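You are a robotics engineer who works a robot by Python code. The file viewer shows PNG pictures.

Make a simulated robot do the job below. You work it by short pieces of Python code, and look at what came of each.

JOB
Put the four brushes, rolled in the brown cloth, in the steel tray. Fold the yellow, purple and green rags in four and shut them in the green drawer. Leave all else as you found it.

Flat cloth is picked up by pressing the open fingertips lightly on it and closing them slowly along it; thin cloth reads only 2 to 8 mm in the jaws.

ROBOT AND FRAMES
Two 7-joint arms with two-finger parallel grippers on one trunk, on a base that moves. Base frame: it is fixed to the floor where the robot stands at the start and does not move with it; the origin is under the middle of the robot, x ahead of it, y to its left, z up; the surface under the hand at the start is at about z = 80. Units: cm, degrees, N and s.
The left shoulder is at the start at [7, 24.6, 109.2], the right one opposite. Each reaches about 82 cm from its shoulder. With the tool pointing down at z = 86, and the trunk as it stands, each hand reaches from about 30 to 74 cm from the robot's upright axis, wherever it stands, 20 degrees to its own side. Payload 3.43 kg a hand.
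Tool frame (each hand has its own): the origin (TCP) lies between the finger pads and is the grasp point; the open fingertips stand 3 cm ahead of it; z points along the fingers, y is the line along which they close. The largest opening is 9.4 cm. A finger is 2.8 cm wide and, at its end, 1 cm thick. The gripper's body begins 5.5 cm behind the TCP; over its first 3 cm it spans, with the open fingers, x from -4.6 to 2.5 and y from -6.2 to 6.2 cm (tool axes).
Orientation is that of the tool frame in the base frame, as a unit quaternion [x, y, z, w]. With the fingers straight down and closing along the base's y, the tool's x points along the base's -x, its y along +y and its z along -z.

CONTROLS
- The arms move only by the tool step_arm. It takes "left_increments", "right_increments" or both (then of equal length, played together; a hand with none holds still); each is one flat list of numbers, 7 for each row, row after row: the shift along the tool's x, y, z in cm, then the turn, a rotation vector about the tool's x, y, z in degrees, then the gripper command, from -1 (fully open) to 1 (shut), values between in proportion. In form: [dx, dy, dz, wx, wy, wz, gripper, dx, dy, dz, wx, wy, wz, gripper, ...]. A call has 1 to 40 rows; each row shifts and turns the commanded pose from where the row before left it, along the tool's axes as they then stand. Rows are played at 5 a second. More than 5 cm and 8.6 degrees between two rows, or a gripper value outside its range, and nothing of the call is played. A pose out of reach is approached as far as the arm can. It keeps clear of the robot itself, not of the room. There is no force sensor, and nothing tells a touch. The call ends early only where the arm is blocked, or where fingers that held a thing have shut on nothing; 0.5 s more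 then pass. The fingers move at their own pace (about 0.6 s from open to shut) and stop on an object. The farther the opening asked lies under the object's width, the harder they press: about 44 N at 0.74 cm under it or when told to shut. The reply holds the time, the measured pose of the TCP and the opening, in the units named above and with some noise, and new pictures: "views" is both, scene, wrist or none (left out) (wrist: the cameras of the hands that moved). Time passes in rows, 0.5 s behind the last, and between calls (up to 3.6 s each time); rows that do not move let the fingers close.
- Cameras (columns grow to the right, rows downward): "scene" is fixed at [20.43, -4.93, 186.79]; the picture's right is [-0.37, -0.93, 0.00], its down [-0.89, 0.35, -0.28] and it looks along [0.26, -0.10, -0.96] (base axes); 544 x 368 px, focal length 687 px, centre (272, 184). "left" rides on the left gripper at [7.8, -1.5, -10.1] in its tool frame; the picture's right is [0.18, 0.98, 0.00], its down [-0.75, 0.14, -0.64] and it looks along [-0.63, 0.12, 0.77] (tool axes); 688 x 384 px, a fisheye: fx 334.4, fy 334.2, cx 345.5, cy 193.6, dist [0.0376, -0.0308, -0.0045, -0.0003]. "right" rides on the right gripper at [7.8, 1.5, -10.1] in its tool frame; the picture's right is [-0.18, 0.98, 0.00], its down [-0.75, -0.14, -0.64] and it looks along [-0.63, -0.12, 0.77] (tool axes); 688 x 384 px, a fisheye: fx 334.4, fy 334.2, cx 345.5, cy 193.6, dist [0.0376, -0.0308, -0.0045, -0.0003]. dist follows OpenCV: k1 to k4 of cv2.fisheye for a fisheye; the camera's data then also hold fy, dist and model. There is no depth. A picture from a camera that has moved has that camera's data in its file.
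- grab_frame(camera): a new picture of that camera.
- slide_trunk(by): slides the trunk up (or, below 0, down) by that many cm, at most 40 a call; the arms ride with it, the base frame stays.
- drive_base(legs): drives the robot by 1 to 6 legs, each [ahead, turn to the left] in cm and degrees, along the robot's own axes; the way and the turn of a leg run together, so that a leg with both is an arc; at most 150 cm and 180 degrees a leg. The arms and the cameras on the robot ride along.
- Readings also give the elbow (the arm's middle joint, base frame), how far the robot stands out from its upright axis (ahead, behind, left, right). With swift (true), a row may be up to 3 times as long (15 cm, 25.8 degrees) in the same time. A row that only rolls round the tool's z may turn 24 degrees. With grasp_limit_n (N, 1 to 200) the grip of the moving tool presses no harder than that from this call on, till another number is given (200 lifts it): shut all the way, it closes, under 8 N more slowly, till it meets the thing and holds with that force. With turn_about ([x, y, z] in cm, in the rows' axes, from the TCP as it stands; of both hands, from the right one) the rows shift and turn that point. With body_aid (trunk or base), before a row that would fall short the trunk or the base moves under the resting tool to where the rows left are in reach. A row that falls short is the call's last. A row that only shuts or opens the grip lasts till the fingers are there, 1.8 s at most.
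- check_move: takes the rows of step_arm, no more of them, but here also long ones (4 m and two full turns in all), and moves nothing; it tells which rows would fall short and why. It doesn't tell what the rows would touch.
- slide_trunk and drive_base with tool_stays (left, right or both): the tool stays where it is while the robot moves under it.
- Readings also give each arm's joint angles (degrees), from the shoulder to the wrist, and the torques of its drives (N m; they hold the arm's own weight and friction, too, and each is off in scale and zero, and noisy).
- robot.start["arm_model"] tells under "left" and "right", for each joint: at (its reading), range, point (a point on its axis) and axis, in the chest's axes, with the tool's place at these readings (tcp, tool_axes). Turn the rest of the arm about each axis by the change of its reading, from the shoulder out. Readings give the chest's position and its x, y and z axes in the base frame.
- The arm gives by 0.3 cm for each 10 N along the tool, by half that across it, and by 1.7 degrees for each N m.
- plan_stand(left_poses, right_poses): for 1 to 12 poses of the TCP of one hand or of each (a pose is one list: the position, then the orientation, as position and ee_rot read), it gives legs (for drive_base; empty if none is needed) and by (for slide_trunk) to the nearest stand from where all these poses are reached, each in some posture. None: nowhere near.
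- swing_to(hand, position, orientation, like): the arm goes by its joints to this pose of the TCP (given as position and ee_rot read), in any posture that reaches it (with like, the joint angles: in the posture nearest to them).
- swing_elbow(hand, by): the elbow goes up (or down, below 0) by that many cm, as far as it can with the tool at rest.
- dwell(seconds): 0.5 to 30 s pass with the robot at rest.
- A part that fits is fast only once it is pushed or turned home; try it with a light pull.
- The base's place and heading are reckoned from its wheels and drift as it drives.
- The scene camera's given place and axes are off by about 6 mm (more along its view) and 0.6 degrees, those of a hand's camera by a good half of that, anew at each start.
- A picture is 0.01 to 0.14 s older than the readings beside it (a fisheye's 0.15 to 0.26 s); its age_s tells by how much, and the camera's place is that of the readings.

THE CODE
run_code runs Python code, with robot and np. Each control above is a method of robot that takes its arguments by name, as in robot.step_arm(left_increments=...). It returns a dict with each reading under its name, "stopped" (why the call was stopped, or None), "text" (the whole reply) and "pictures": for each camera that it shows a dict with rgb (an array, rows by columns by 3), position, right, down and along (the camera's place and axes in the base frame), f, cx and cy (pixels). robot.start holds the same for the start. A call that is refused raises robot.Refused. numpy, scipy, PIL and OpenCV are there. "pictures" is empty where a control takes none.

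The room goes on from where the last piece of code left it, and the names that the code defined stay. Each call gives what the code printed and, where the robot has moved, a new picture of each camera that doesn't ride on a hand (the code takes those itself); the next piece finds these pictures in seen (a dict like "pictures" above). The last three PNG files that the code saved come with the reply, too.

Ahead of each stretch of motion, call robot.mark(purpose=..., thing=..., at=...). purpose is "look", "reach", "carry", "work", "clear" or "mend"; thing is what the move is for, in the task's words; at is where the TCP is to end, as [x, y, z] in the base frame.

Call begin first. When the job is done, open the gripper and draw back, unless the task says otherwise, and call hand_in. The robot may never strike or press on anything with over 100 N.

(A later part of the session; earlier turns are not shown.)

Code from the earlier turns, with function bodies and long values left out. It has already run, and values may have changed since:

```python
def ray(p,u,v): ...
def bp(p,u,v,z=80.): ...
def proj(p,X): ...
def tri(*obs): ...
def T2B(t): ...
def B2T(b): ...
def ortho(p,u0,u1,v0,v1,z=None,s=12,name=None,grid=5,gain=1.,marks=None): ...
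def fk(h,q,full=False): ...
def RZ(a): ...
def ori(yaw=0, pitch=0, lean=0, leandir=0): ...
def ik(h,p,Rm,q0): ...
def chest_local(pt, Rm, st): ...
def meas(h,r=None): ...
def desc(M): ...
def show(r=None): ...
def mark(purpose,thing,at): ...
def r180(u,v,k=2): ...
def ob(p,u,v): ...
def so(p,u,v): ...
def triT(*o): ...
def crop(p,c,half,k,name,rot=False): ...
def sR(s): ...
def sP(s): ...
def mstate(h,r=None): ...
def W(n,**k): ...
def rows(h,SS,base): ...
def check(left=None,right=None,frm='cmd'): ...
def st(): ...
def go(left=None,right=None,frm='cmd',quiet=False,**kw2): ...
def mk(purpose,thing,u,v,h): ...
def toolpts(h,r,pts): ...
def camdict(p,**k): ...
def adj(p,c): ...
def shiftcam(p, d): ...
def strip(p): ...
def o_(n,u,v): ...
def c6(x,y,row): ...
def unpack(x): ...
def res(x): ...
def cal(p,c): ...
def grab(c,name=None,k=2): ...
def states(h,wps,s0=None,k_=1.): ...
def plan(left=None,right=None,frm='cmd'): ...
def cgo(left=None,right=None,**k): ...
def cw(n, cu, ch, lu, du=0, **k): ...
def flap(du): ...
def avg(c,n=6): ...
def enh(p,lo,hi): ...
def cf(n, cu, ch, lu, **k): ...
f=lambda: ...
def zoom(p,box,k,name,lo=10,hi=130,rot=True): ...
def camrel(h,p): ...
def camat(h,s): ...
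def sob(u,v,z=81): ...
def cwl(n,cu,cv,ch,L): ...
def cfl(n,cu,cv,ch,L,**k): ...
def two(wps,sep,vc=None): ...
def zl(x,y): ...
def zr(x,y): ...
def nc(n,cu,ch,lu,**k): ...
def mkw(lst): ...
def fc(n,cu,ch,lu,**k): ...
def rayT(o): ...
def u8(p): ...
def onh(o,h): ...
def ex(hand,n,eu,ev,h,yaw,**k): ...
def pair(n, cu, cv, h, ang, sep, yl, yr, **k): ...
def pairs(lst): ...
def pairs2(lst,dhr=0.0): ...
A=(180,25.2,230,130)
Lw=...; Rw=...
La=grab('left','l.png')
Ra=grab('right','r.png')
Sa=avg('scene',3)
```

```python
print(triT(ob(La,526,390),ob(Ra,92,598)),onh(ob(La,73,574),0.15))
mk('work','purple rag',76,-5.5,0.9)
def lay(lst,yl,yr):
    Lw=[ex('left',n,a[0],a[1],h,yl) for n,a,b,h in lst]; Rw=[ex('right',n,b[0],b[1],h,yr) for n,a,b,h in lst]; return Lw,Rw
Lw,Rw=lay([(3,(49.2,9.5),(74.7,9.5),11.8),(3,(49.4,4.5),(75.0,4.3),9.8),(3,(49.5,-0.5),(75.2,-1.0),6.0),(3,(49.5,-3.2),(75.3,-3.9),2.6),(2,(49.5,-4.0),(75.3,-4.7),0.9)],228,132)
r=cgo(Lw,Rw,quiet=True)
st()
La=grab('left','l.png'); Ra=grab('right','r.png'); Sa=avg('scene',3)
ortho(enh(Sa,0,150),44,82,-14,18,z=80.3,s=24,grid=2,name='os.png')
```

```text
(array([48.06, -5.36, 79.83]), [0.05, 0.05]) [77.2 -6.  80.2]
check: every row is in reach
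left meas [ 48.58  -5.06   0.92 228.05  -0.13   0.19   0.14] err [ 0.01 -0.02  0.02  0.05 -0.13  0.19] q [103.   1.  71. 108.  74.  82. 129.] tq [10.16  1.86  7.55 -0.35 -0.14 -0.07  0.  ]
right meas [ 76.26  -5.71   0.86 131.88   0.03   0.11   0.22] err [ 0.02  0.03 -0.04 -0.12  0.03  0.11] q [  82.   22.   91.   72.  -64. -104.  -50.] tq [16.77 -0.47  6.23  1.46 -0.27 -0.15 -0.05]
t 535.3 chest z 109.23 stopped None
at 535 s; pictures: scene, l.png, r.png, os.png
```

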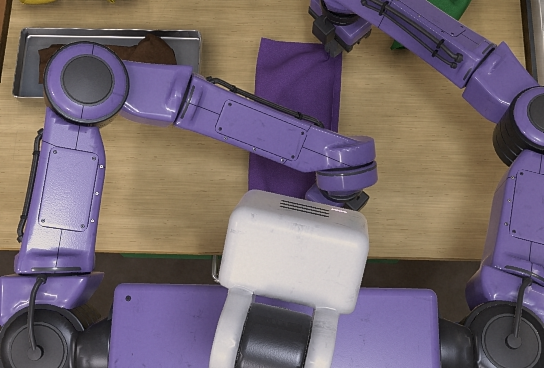

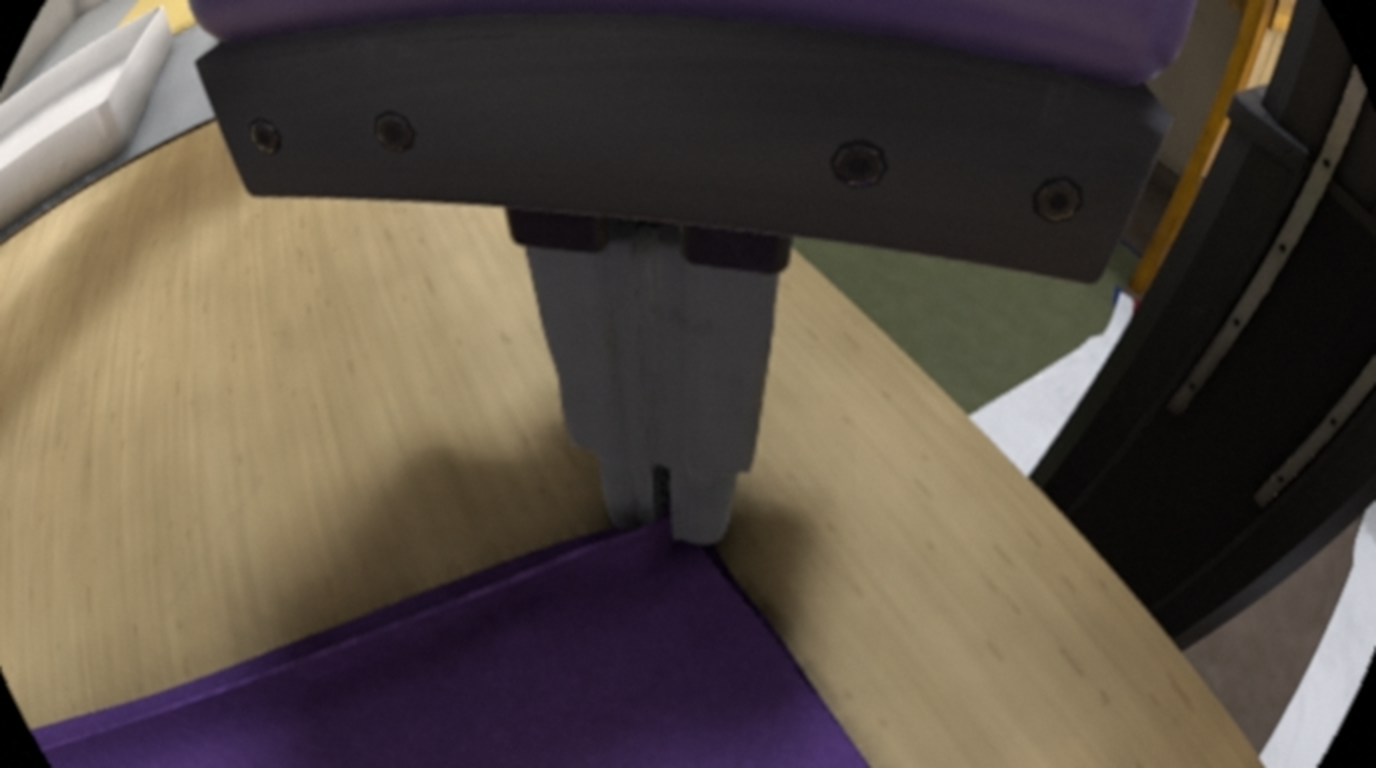

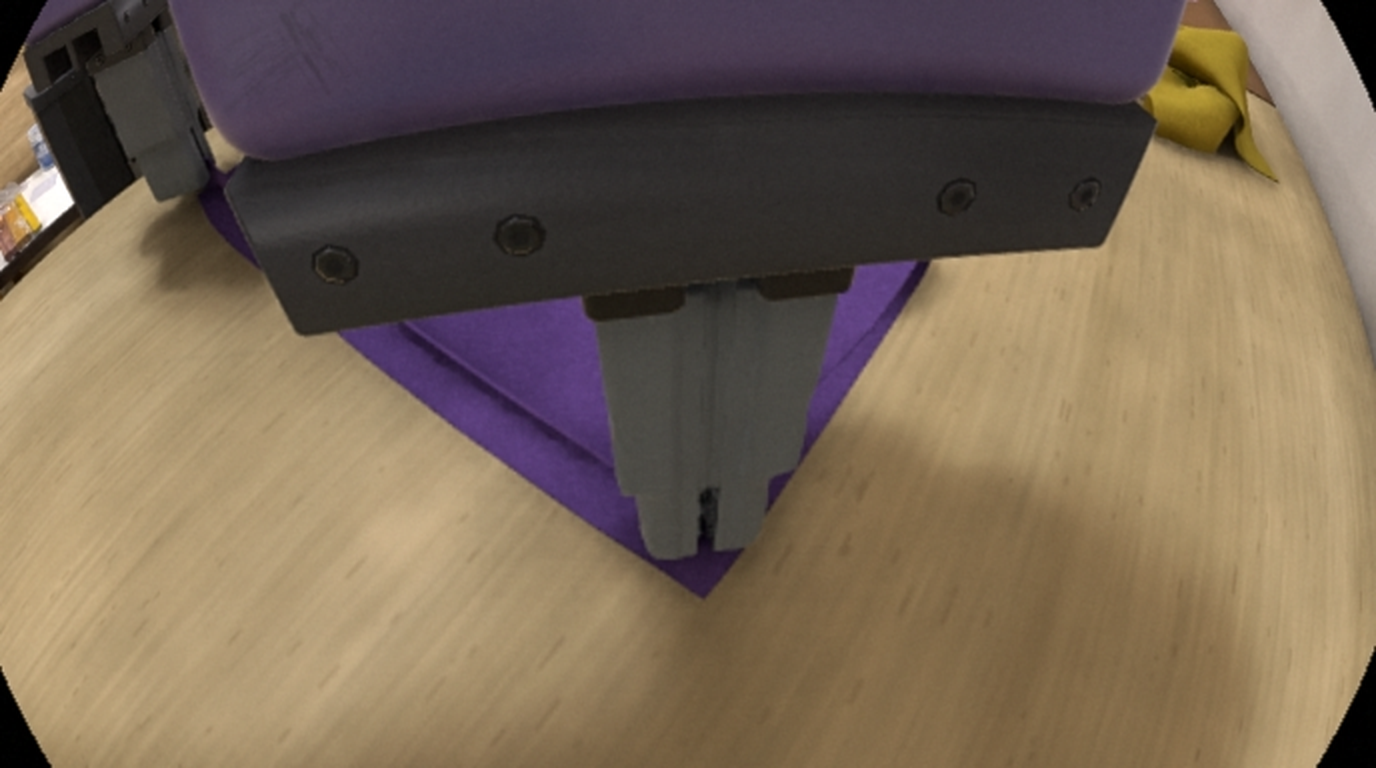

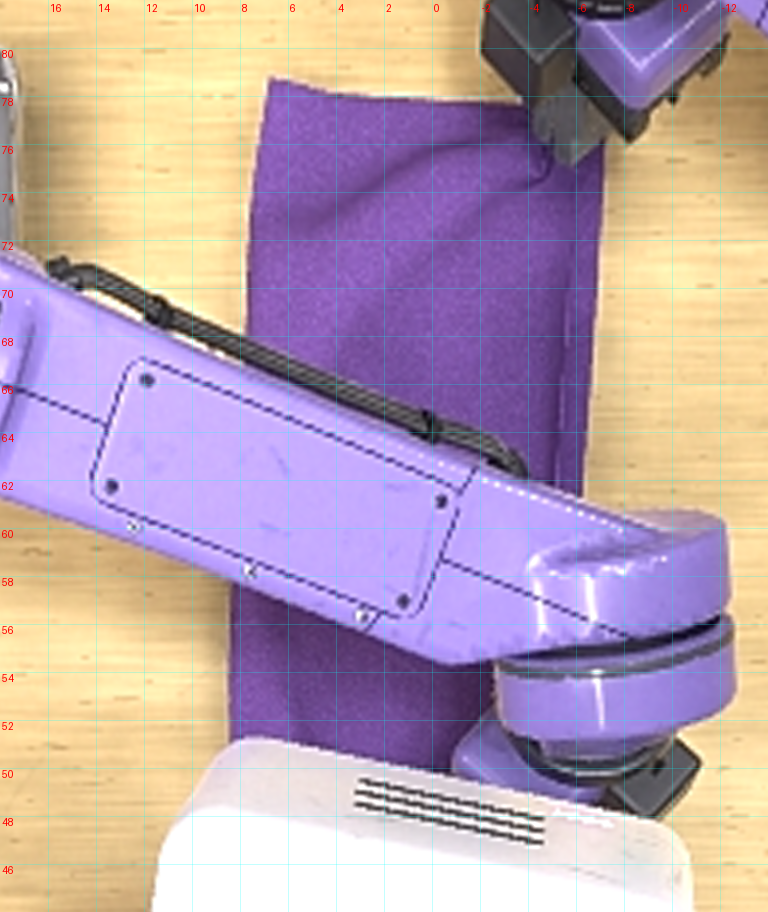

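```python
Lw=[W(2,dv=-0.4,h=0.7),W(3,w=3.2),W(2,h=4.0,du=-0.5,dv=-0.5)]
Rw=[W(2,dv=-0.8,du=0.2,h=0.7),W(3,w=3.2),W(2,h=4.0,du=0.5,dv=-0.5)]
r=cgo(Lw,Rw,quiet=True)
mk('reach','purple rag',48.7,7.0,5.0)
Lw=[W(6,u=48.7,v=7.5,h=5.5,yaw=262,lv=-8),W(6,h=5.0,yaw=270,w=3.6)]
Rw=[W(6,u=62,v=-8,h=6,yaw=110,lv=5),W(6,u=48.7,v=-4.7,h=5.0,yaw=90,lv=8,w=3.6)]
r=cgo(Lw,Rw,quiet=True)
st()
La=grab('left','l.png'); Ra=grab('right','r.png'); Sa=avg('scene',3)
ortho(enh(Sa,0,150),44,82,-14,18,z=80.3,s=24,grid=2,name='os.png')
```

```text
check: every row is in reach
check: every row is in reach
left meas [ 48.72   7.48   5.03 270.11   0.24  -8.14   3.46] err [ 0.02 -0.02  0.03  0.11  0.24 -0.14] q [106.  36.  72. 135.  70.  79. 164.] tq [ 9.8   0.05  6.81 -0.04 -0.3  -0.21  0.01]
right meas [48.74 -4.71  4.97 90.11  0.17  8.14  3.52] err [ 0.04 -0.01 -0.03  0.11  0.17  0.14] q [ 90.  50.  84. 140. -66. -94.  28.] tq [ 9.21 -0.48  5.08  1.26 -0.06  0.    0.02]
t 540.5 chest z 109.19 stopped None
at 540 s; pictures: scene, l.png, r.png, os.png
```

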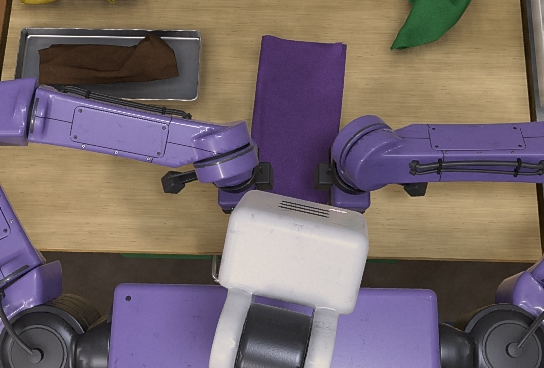

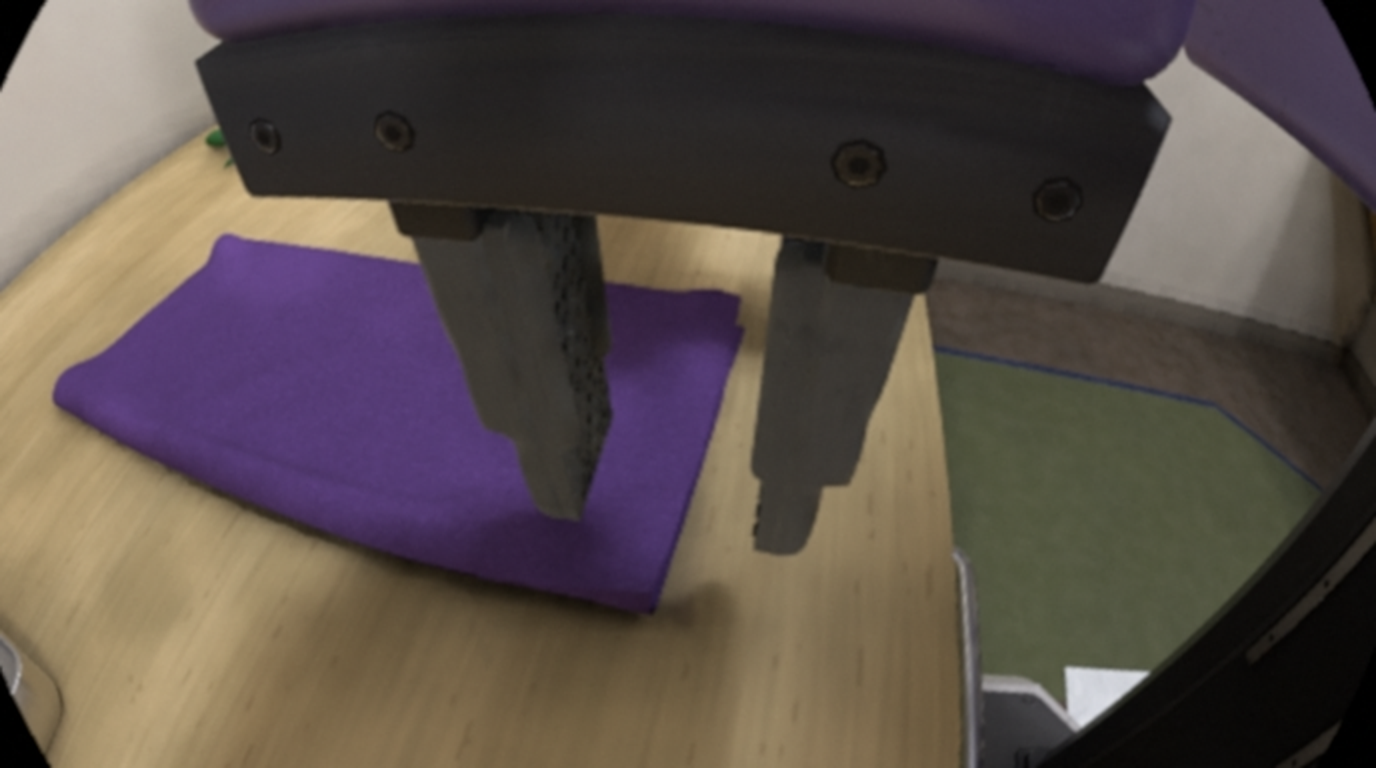

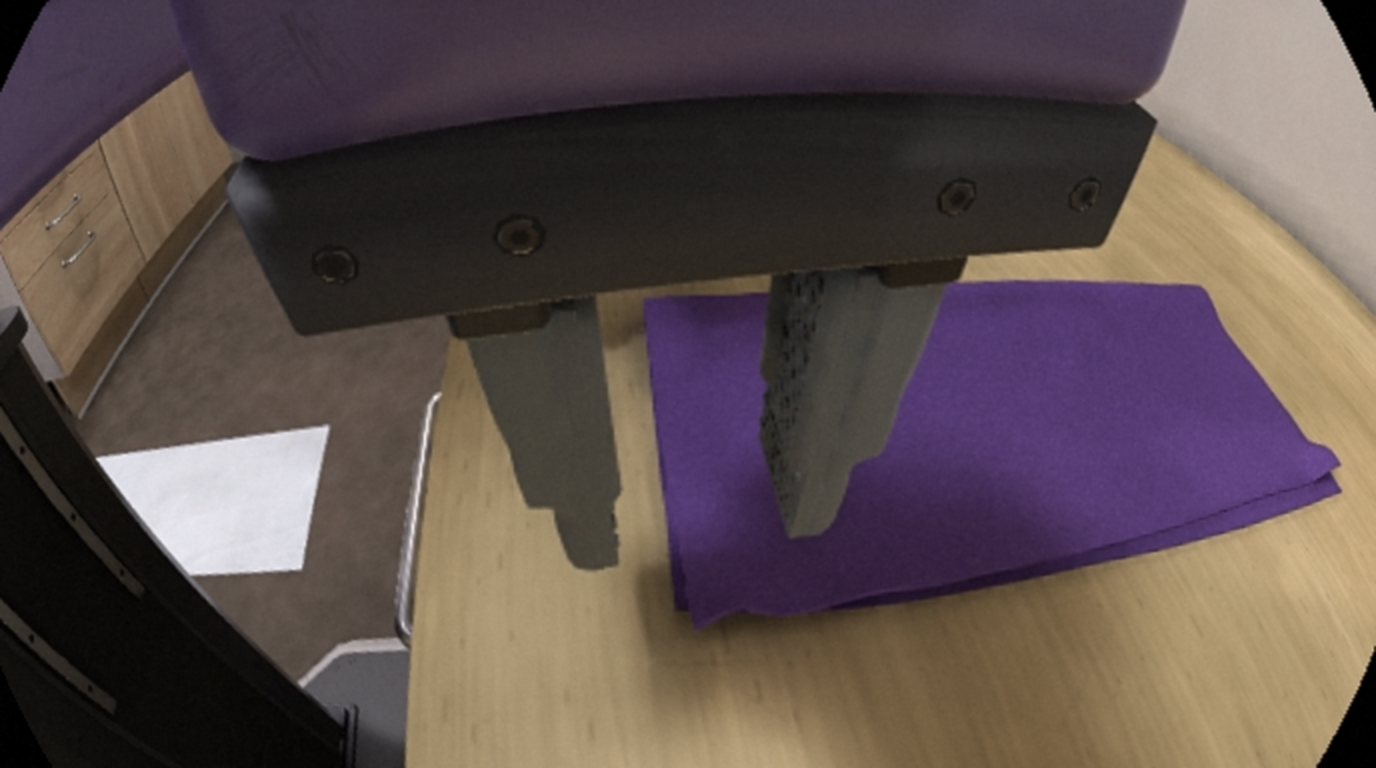

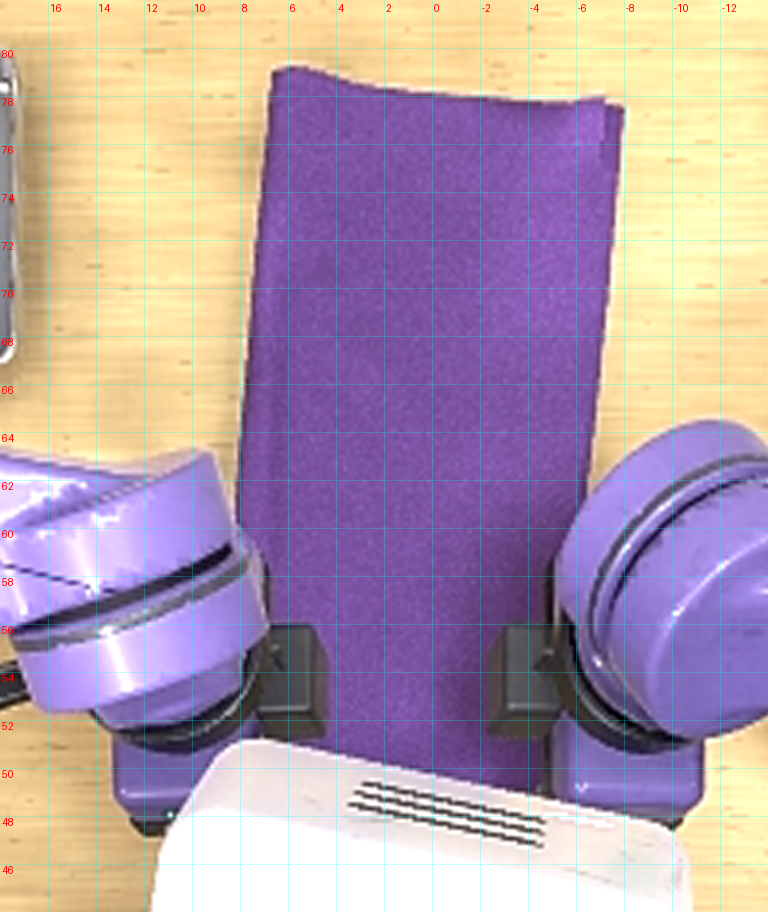

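```python
La=avg('left',4); Ra=avg('right',4)
print('fold',triT(ob(La,655,610),ob(Ra,645,298)))
print('top',triT(ob(La,740,297),ob(Ra,695,628)), onh(ob(Ra,695,628),0.8))
print('bot',onh(ob(Ra,677,610),0.1), onh(ob(La,743,328),0.1))
print('edge mid',onh(ob(Ra,662,480),0.4),onh(ob(La,700,470),0.4))
```

```text
fold (array([49.14,  8.67, 81.15]), [0.18, 0.18])
top (array([48.63, -6.  , 80.73]), [0.0, 0.0]) [48.6 -6.  80.8]
bot [48.3 -5.  80.1] [48.3 -4.8 80.1]
edge mid [48.6 -0.4 80.4] [48.7  3.2 80.4]
at 540 s; pictures: none, as the robot has not moved
```

```python
mk('reach','purple rag',49.75,6.9,0.0)
Lw=[W(2,u=49.75,v=6.9,h=2.5,yaw=267.5,lu=4,lv=-4,w=3.3),W(3,h=0.1),W(6,u=51.2,w=0,h=0.0),W(1),W(4,u=52.5,h=5.0)]
Rw=[W(2,u=49.25,v=-3.7,h=2.5,yaw=87.5,lu=4,lv=4,w=3.3),W(3,h=0.1),W(6,u=50.7,w=0,h=0.0),W(1),W(4,u=52.0,h=5.0)]
r=cgo(Lw,Rw,quiet=True,grasp_limit_n=25)
st()
La=grab('left','l.png'); Ra=grab('right','r.png')
```

```text
check: every row is in reach
left meas [ 52.48   6.87   5.01 267.56   4.25  -3.93   0.22] err [-0.02 -0.03  0.01  0.06  0.25  0.07] q [108.  30.  70. 128.  68.  82. 160.] tq [10.94  1.67  7.57 -0.23 -0.12  0.14 -0.08]
right meas [52.04 -3.72  4.92 87.56  4.19  4.21  0.22] err [ 0.04 -0.02 -0.08  0.06  0.19  0.21] q [ 92.  43.  83. 134. -68. -97.  33.] tq [10.83 -1.09  5.57  0.43  0.   -0.43 -0.04]
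t 544.2 chest z 109.44 stopped None
at 544 s; pictures: scene, l.png, r.png
```

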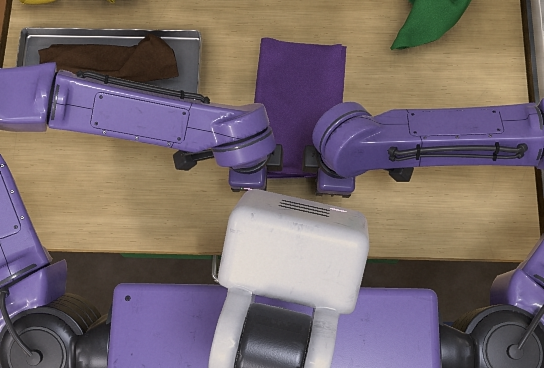

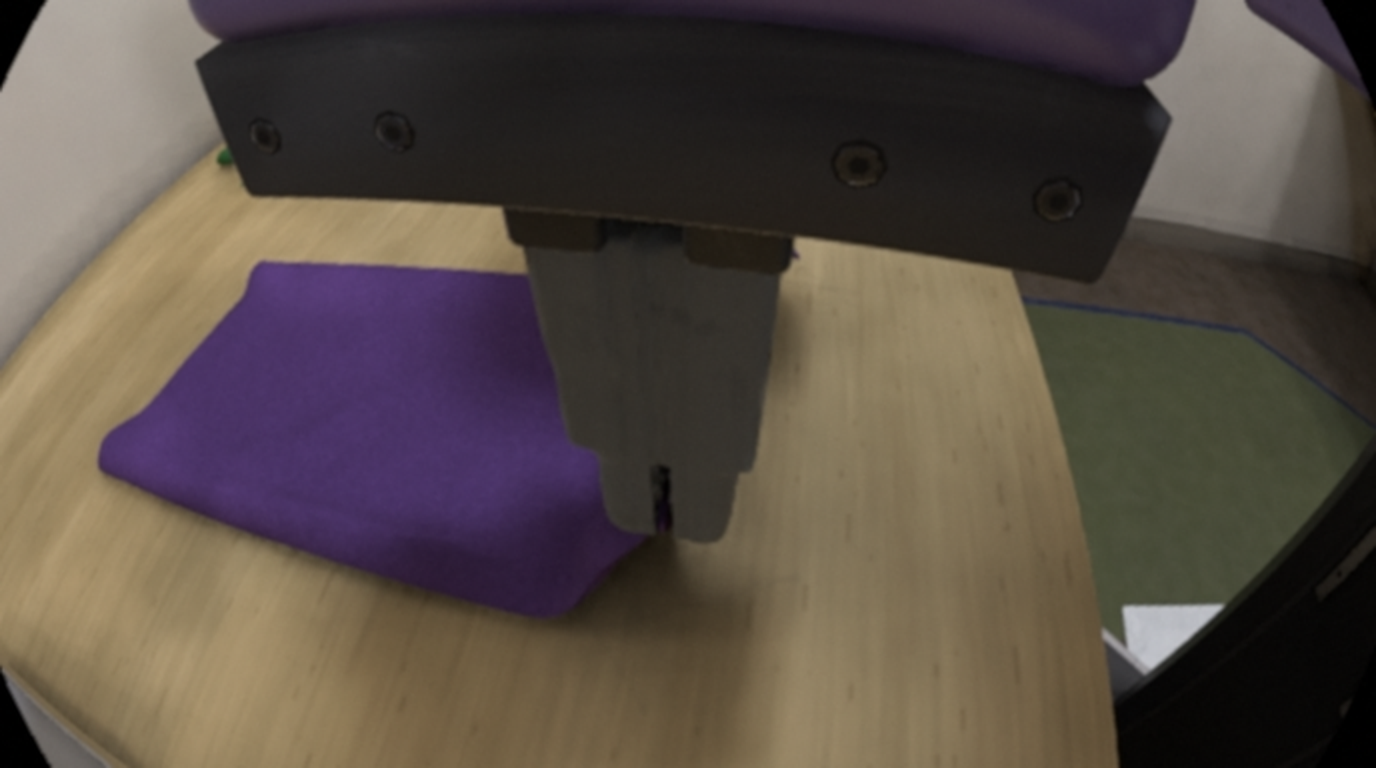

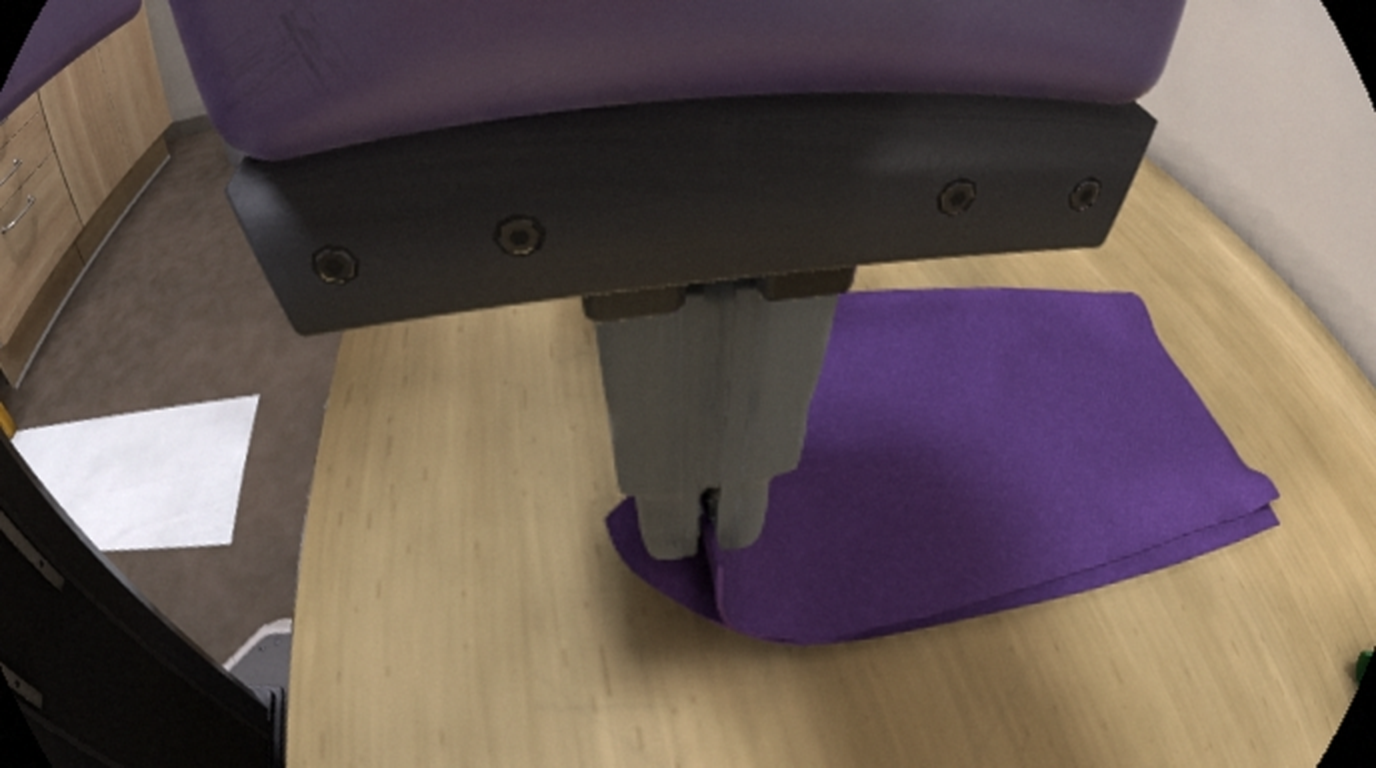

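```python
mk('work','purple rag',57,1.5,13)
r=cgo([W(5,u=57.5,h=13.0,lu=0)],[W(5,u=57.0,h=13.0,lu=0)],quiet=True)
st()
La=grab('left','l.png'); Ra=grab('right','r.png'); Sa=grab('scene','s.png')
```

```text
check: every row is in reach
left meas [ 57.51   6.89  13.02 267.76   0.37  -4.3    0.22] err [ 0.01 -0.01  0.02  0.26  0.37 -0.3 ] q [114.  31.  76. 116.  82.  91. 141.] tq [11.78  0.61  7.67 -1.62 -0.16  0.17 -0.07]
right meas [57.   -3.71 12.99 87.5  -0.04  4.36  0.22] err [-0.   -0.01 -0.01  0.   -0.04  0.36] q [ 102.   41.   88.  121.  -46. -104.   25.] tq [12.21 -0.99  5.95 -1.13  0.01 -0.4   0.02]
t 545.7 chest z 109.31 stopped None
at 546 s; pictures: scene, l.png, r.png, s.png
```

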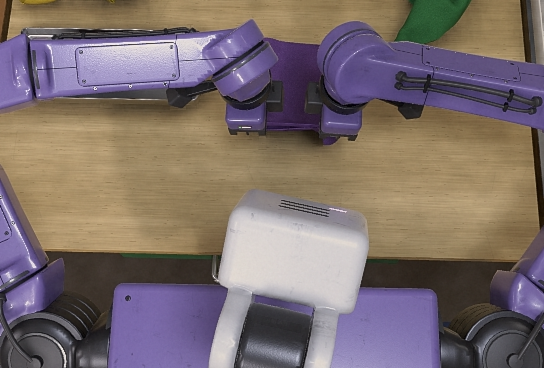

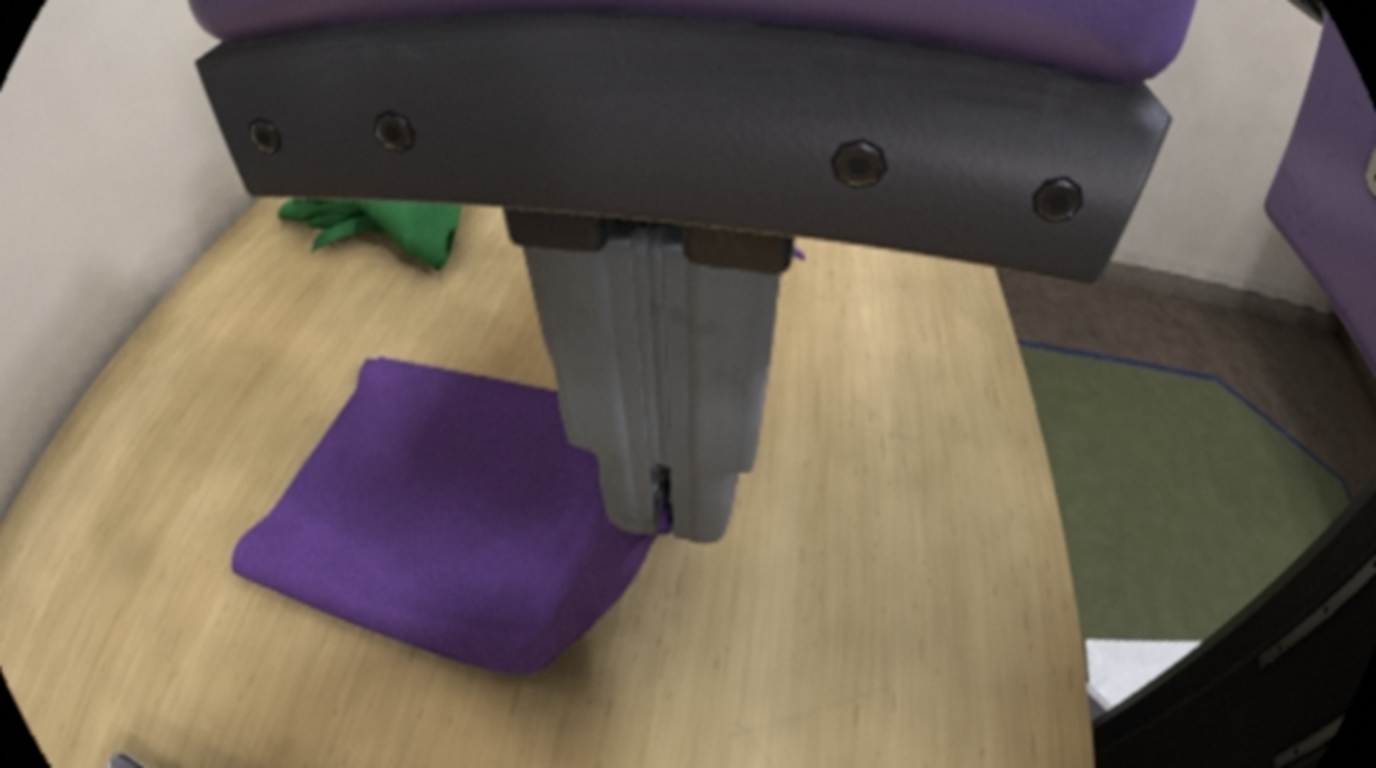

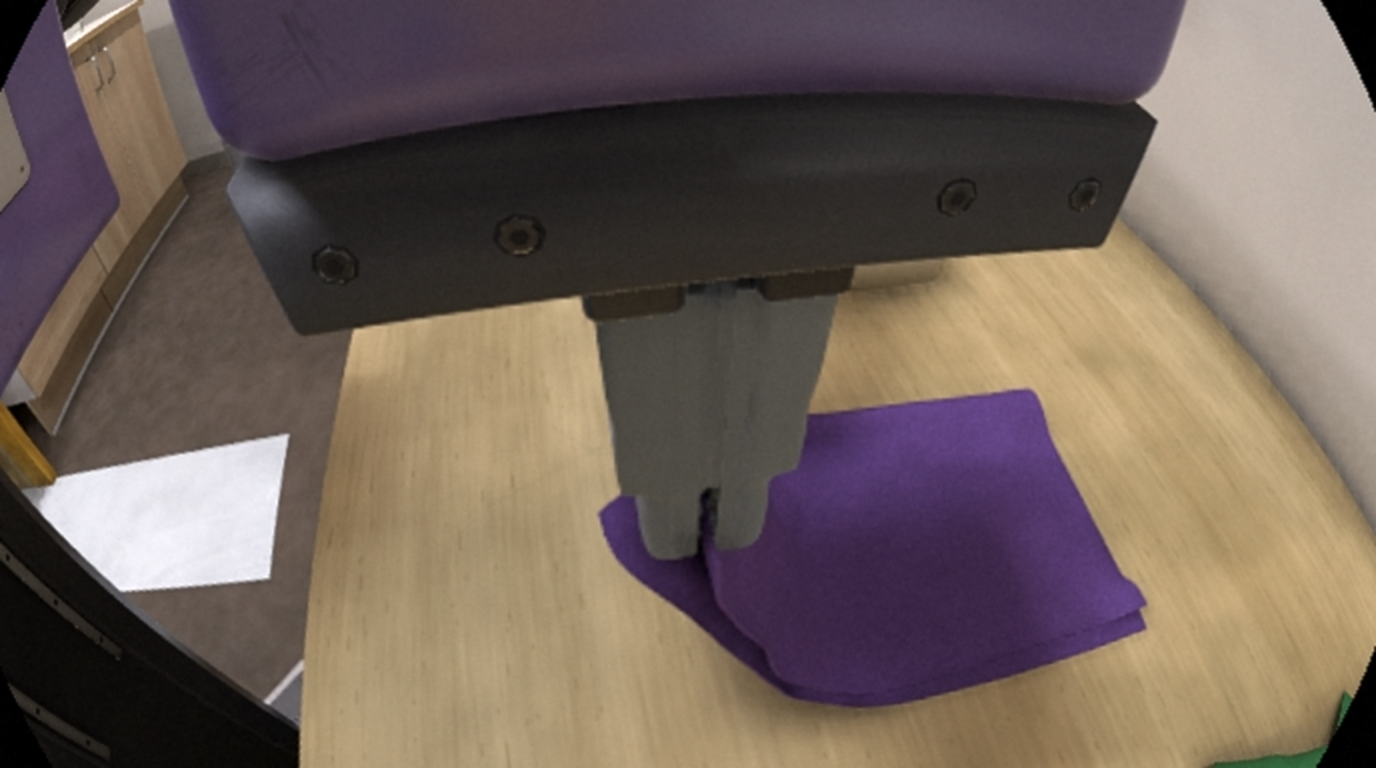

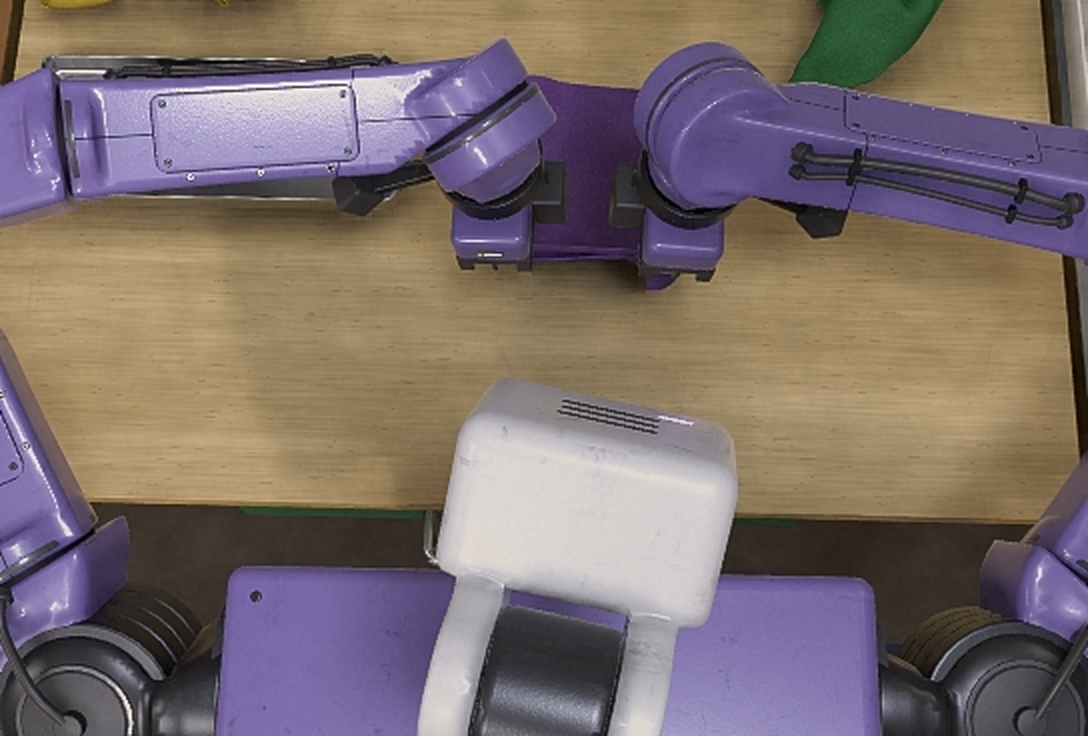

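```python
def duo(lst,sep=10.6):
    Lw=[];Rw=[]
    for n,u,v,h,lvl,lvr in lst:
        Lw.append(W(n,u=u,v=v+sep/2,h=h,yaw=270,lv=lvl)); Rw.append(W(n,u=u,v=v-sep/2,h=h,yaw=90,lv=lvr))
    return Lw,Rw
mk('work','purple rag',66,23,13.5)
r=cgo(*duo([(6,61,2.5,25,-4,4),(3,60,5,30.5,-4,4),(9,48,20.5,30.5,-6,5),(4,46,23,30.3,-6,5),(3,46,23,29.3,-6,5)]),quiet=True)
r=cgo(*duo([(6,52,23,26.4,-6,5),(4,57,23,23.4,-6,5),(7,66,23,13.8,-6,5)]),quiet=True)
st()
La=grab('left','l.png'); Ra=grab('right','r.png'); Sa=avg('scene',3)
ortho(enh(Sa,0,150),42,70,8,38,z=80.3,s=28,grid=2,name='os.png')
```

```text
check: every row is in reach
check: every row is in reach
left meas [ 66.01  28.28  13.79 270.3    0.25  -6.07   0.22] err [ 0.01 -0.02 -0.01  0.3   0.25 -0.07] q [120.  60.  65. 108.  78.  99. 104.] tq [11.19 -3.86  8.08 -1.45 -0.39  0.03  0.01]
right meas [66.06 17.68 13.76 90.08  0.15  4.99  0.22] err [ 0.06 -0.02 -0.04  0.08  0.15 -0.01] q [ 103.   -6.   85.   66.  -43. -102.   13.] tq [14.19  1.24  5.6  -1.39 -0.08 -0.45 -0.07]
t 555.7 chest z 109.28 stopped None
at 556 s; pictures: scene, l.png, r.png, os.png
```

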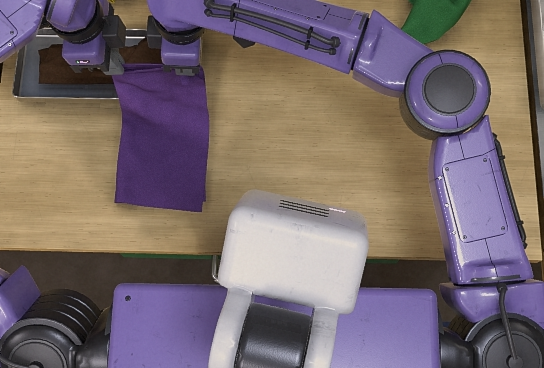

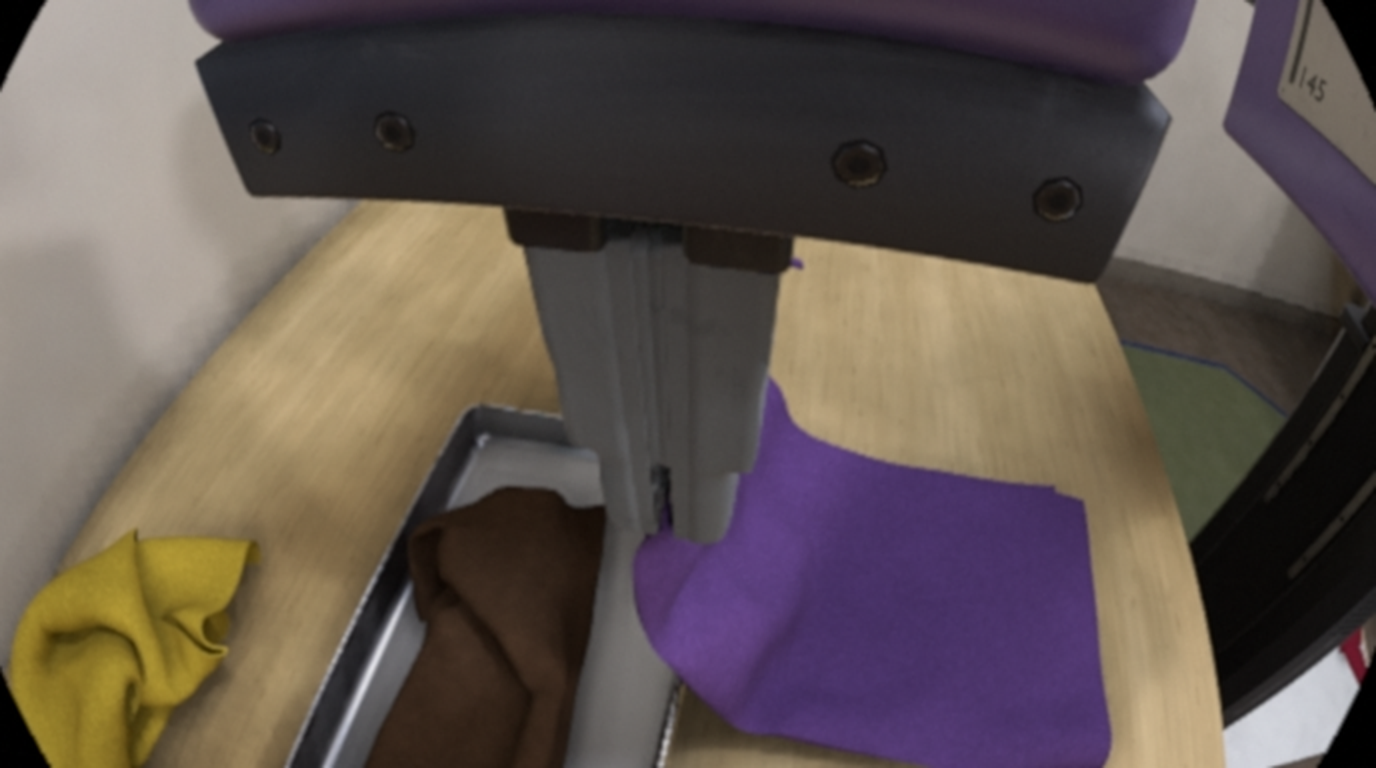

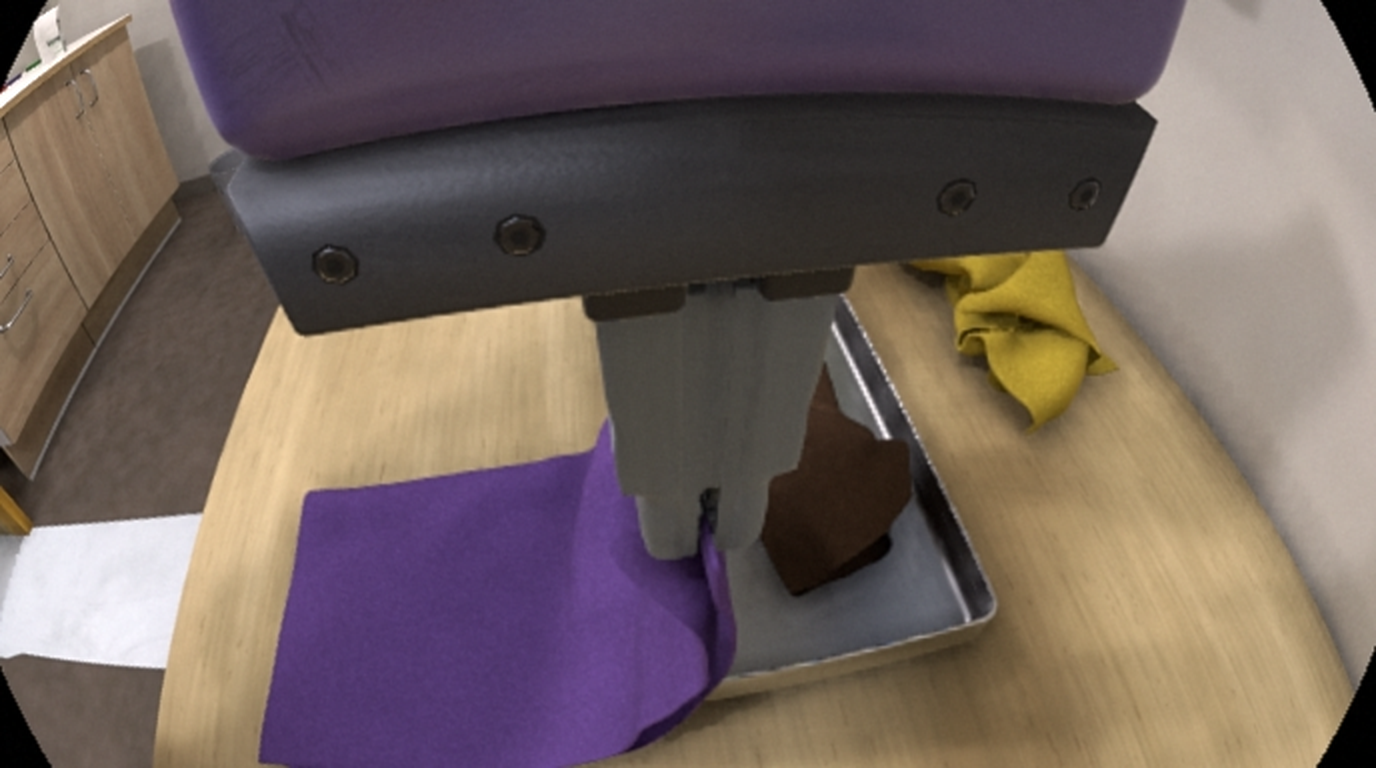

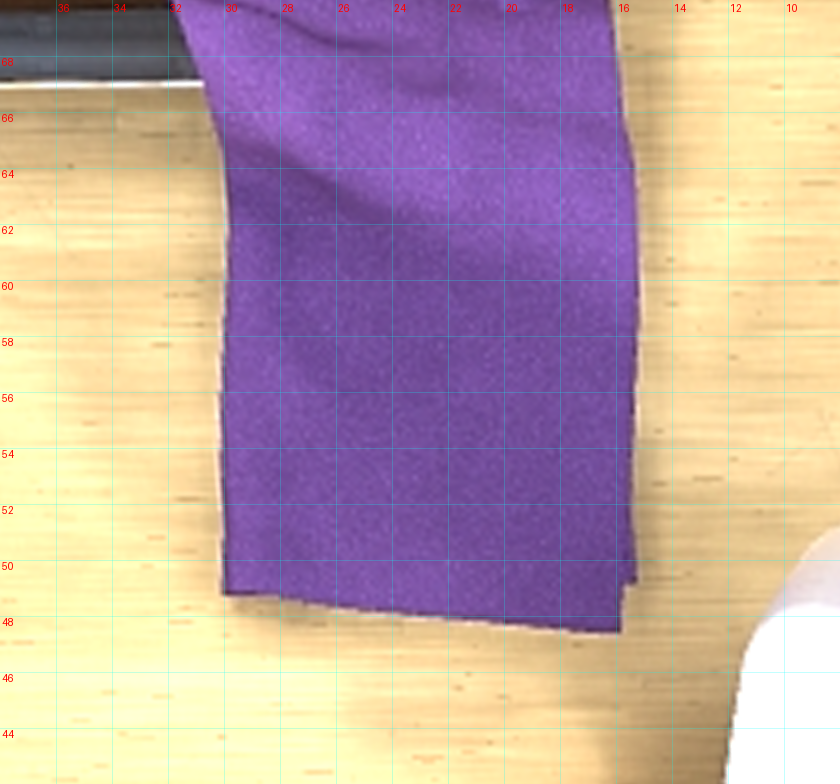

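```python
mk('work','purple rag',51,23,1.2)
seqL=[(3,63,12.3),(3,58.5,9.8),(3,54.3,6.0),(3,51.8,2.8),(2,51.0,1.2)]
Lw=[W(n,u=u,v=28.2,h=h,lv=-12,lu=4 if i>1 else 0) for i,(n,u,h) in enumerate(seqL)]
Rw=[W(n,u=u-0.4*(i+1)/5,v=17.6,h=h,lv=4,lu=4 if i>1 else 0) for i,(n,u,h) in enumerate(seqL)]
r=cgo(Lw,Rw,quiet=True)
st()
La=grab('left','l.png'); Ra=grab('right','r.png'); Sa=avg('scene',3)
ortho(enh(Sa,0,150),42,70,8,38,z=80.5,s=28,grid=2,name='os.png')
```

```text
check: every row is in reach
left meas [ 50.97  28.18   1.15 269.95   3.86 -11.81   0.22] err [-0.03 -0.02 -0.05 -0.05 -0.14  0.19] q [112.  91.  53. 143.  58.  82. 118.] tq [ 5.27 -3.48  6.24  0.78 -0.46 -0.09 -0.01]
right meas [50.67 17.55  1.16 89.98  4.13  4.14  0.22] err [ 0.07 -0.05 -0.04 -0.02  0.13  0.14] q [ 99.  -5.  74. 100. -66. -82.  38.] tq [10.82  0.89  5.72  0.07 -0.03 -0.45  0.03]
t 559.2 chest z 109.32 stopped None
at 559 s; pictures: scene, l.png, r.png, os.png
```

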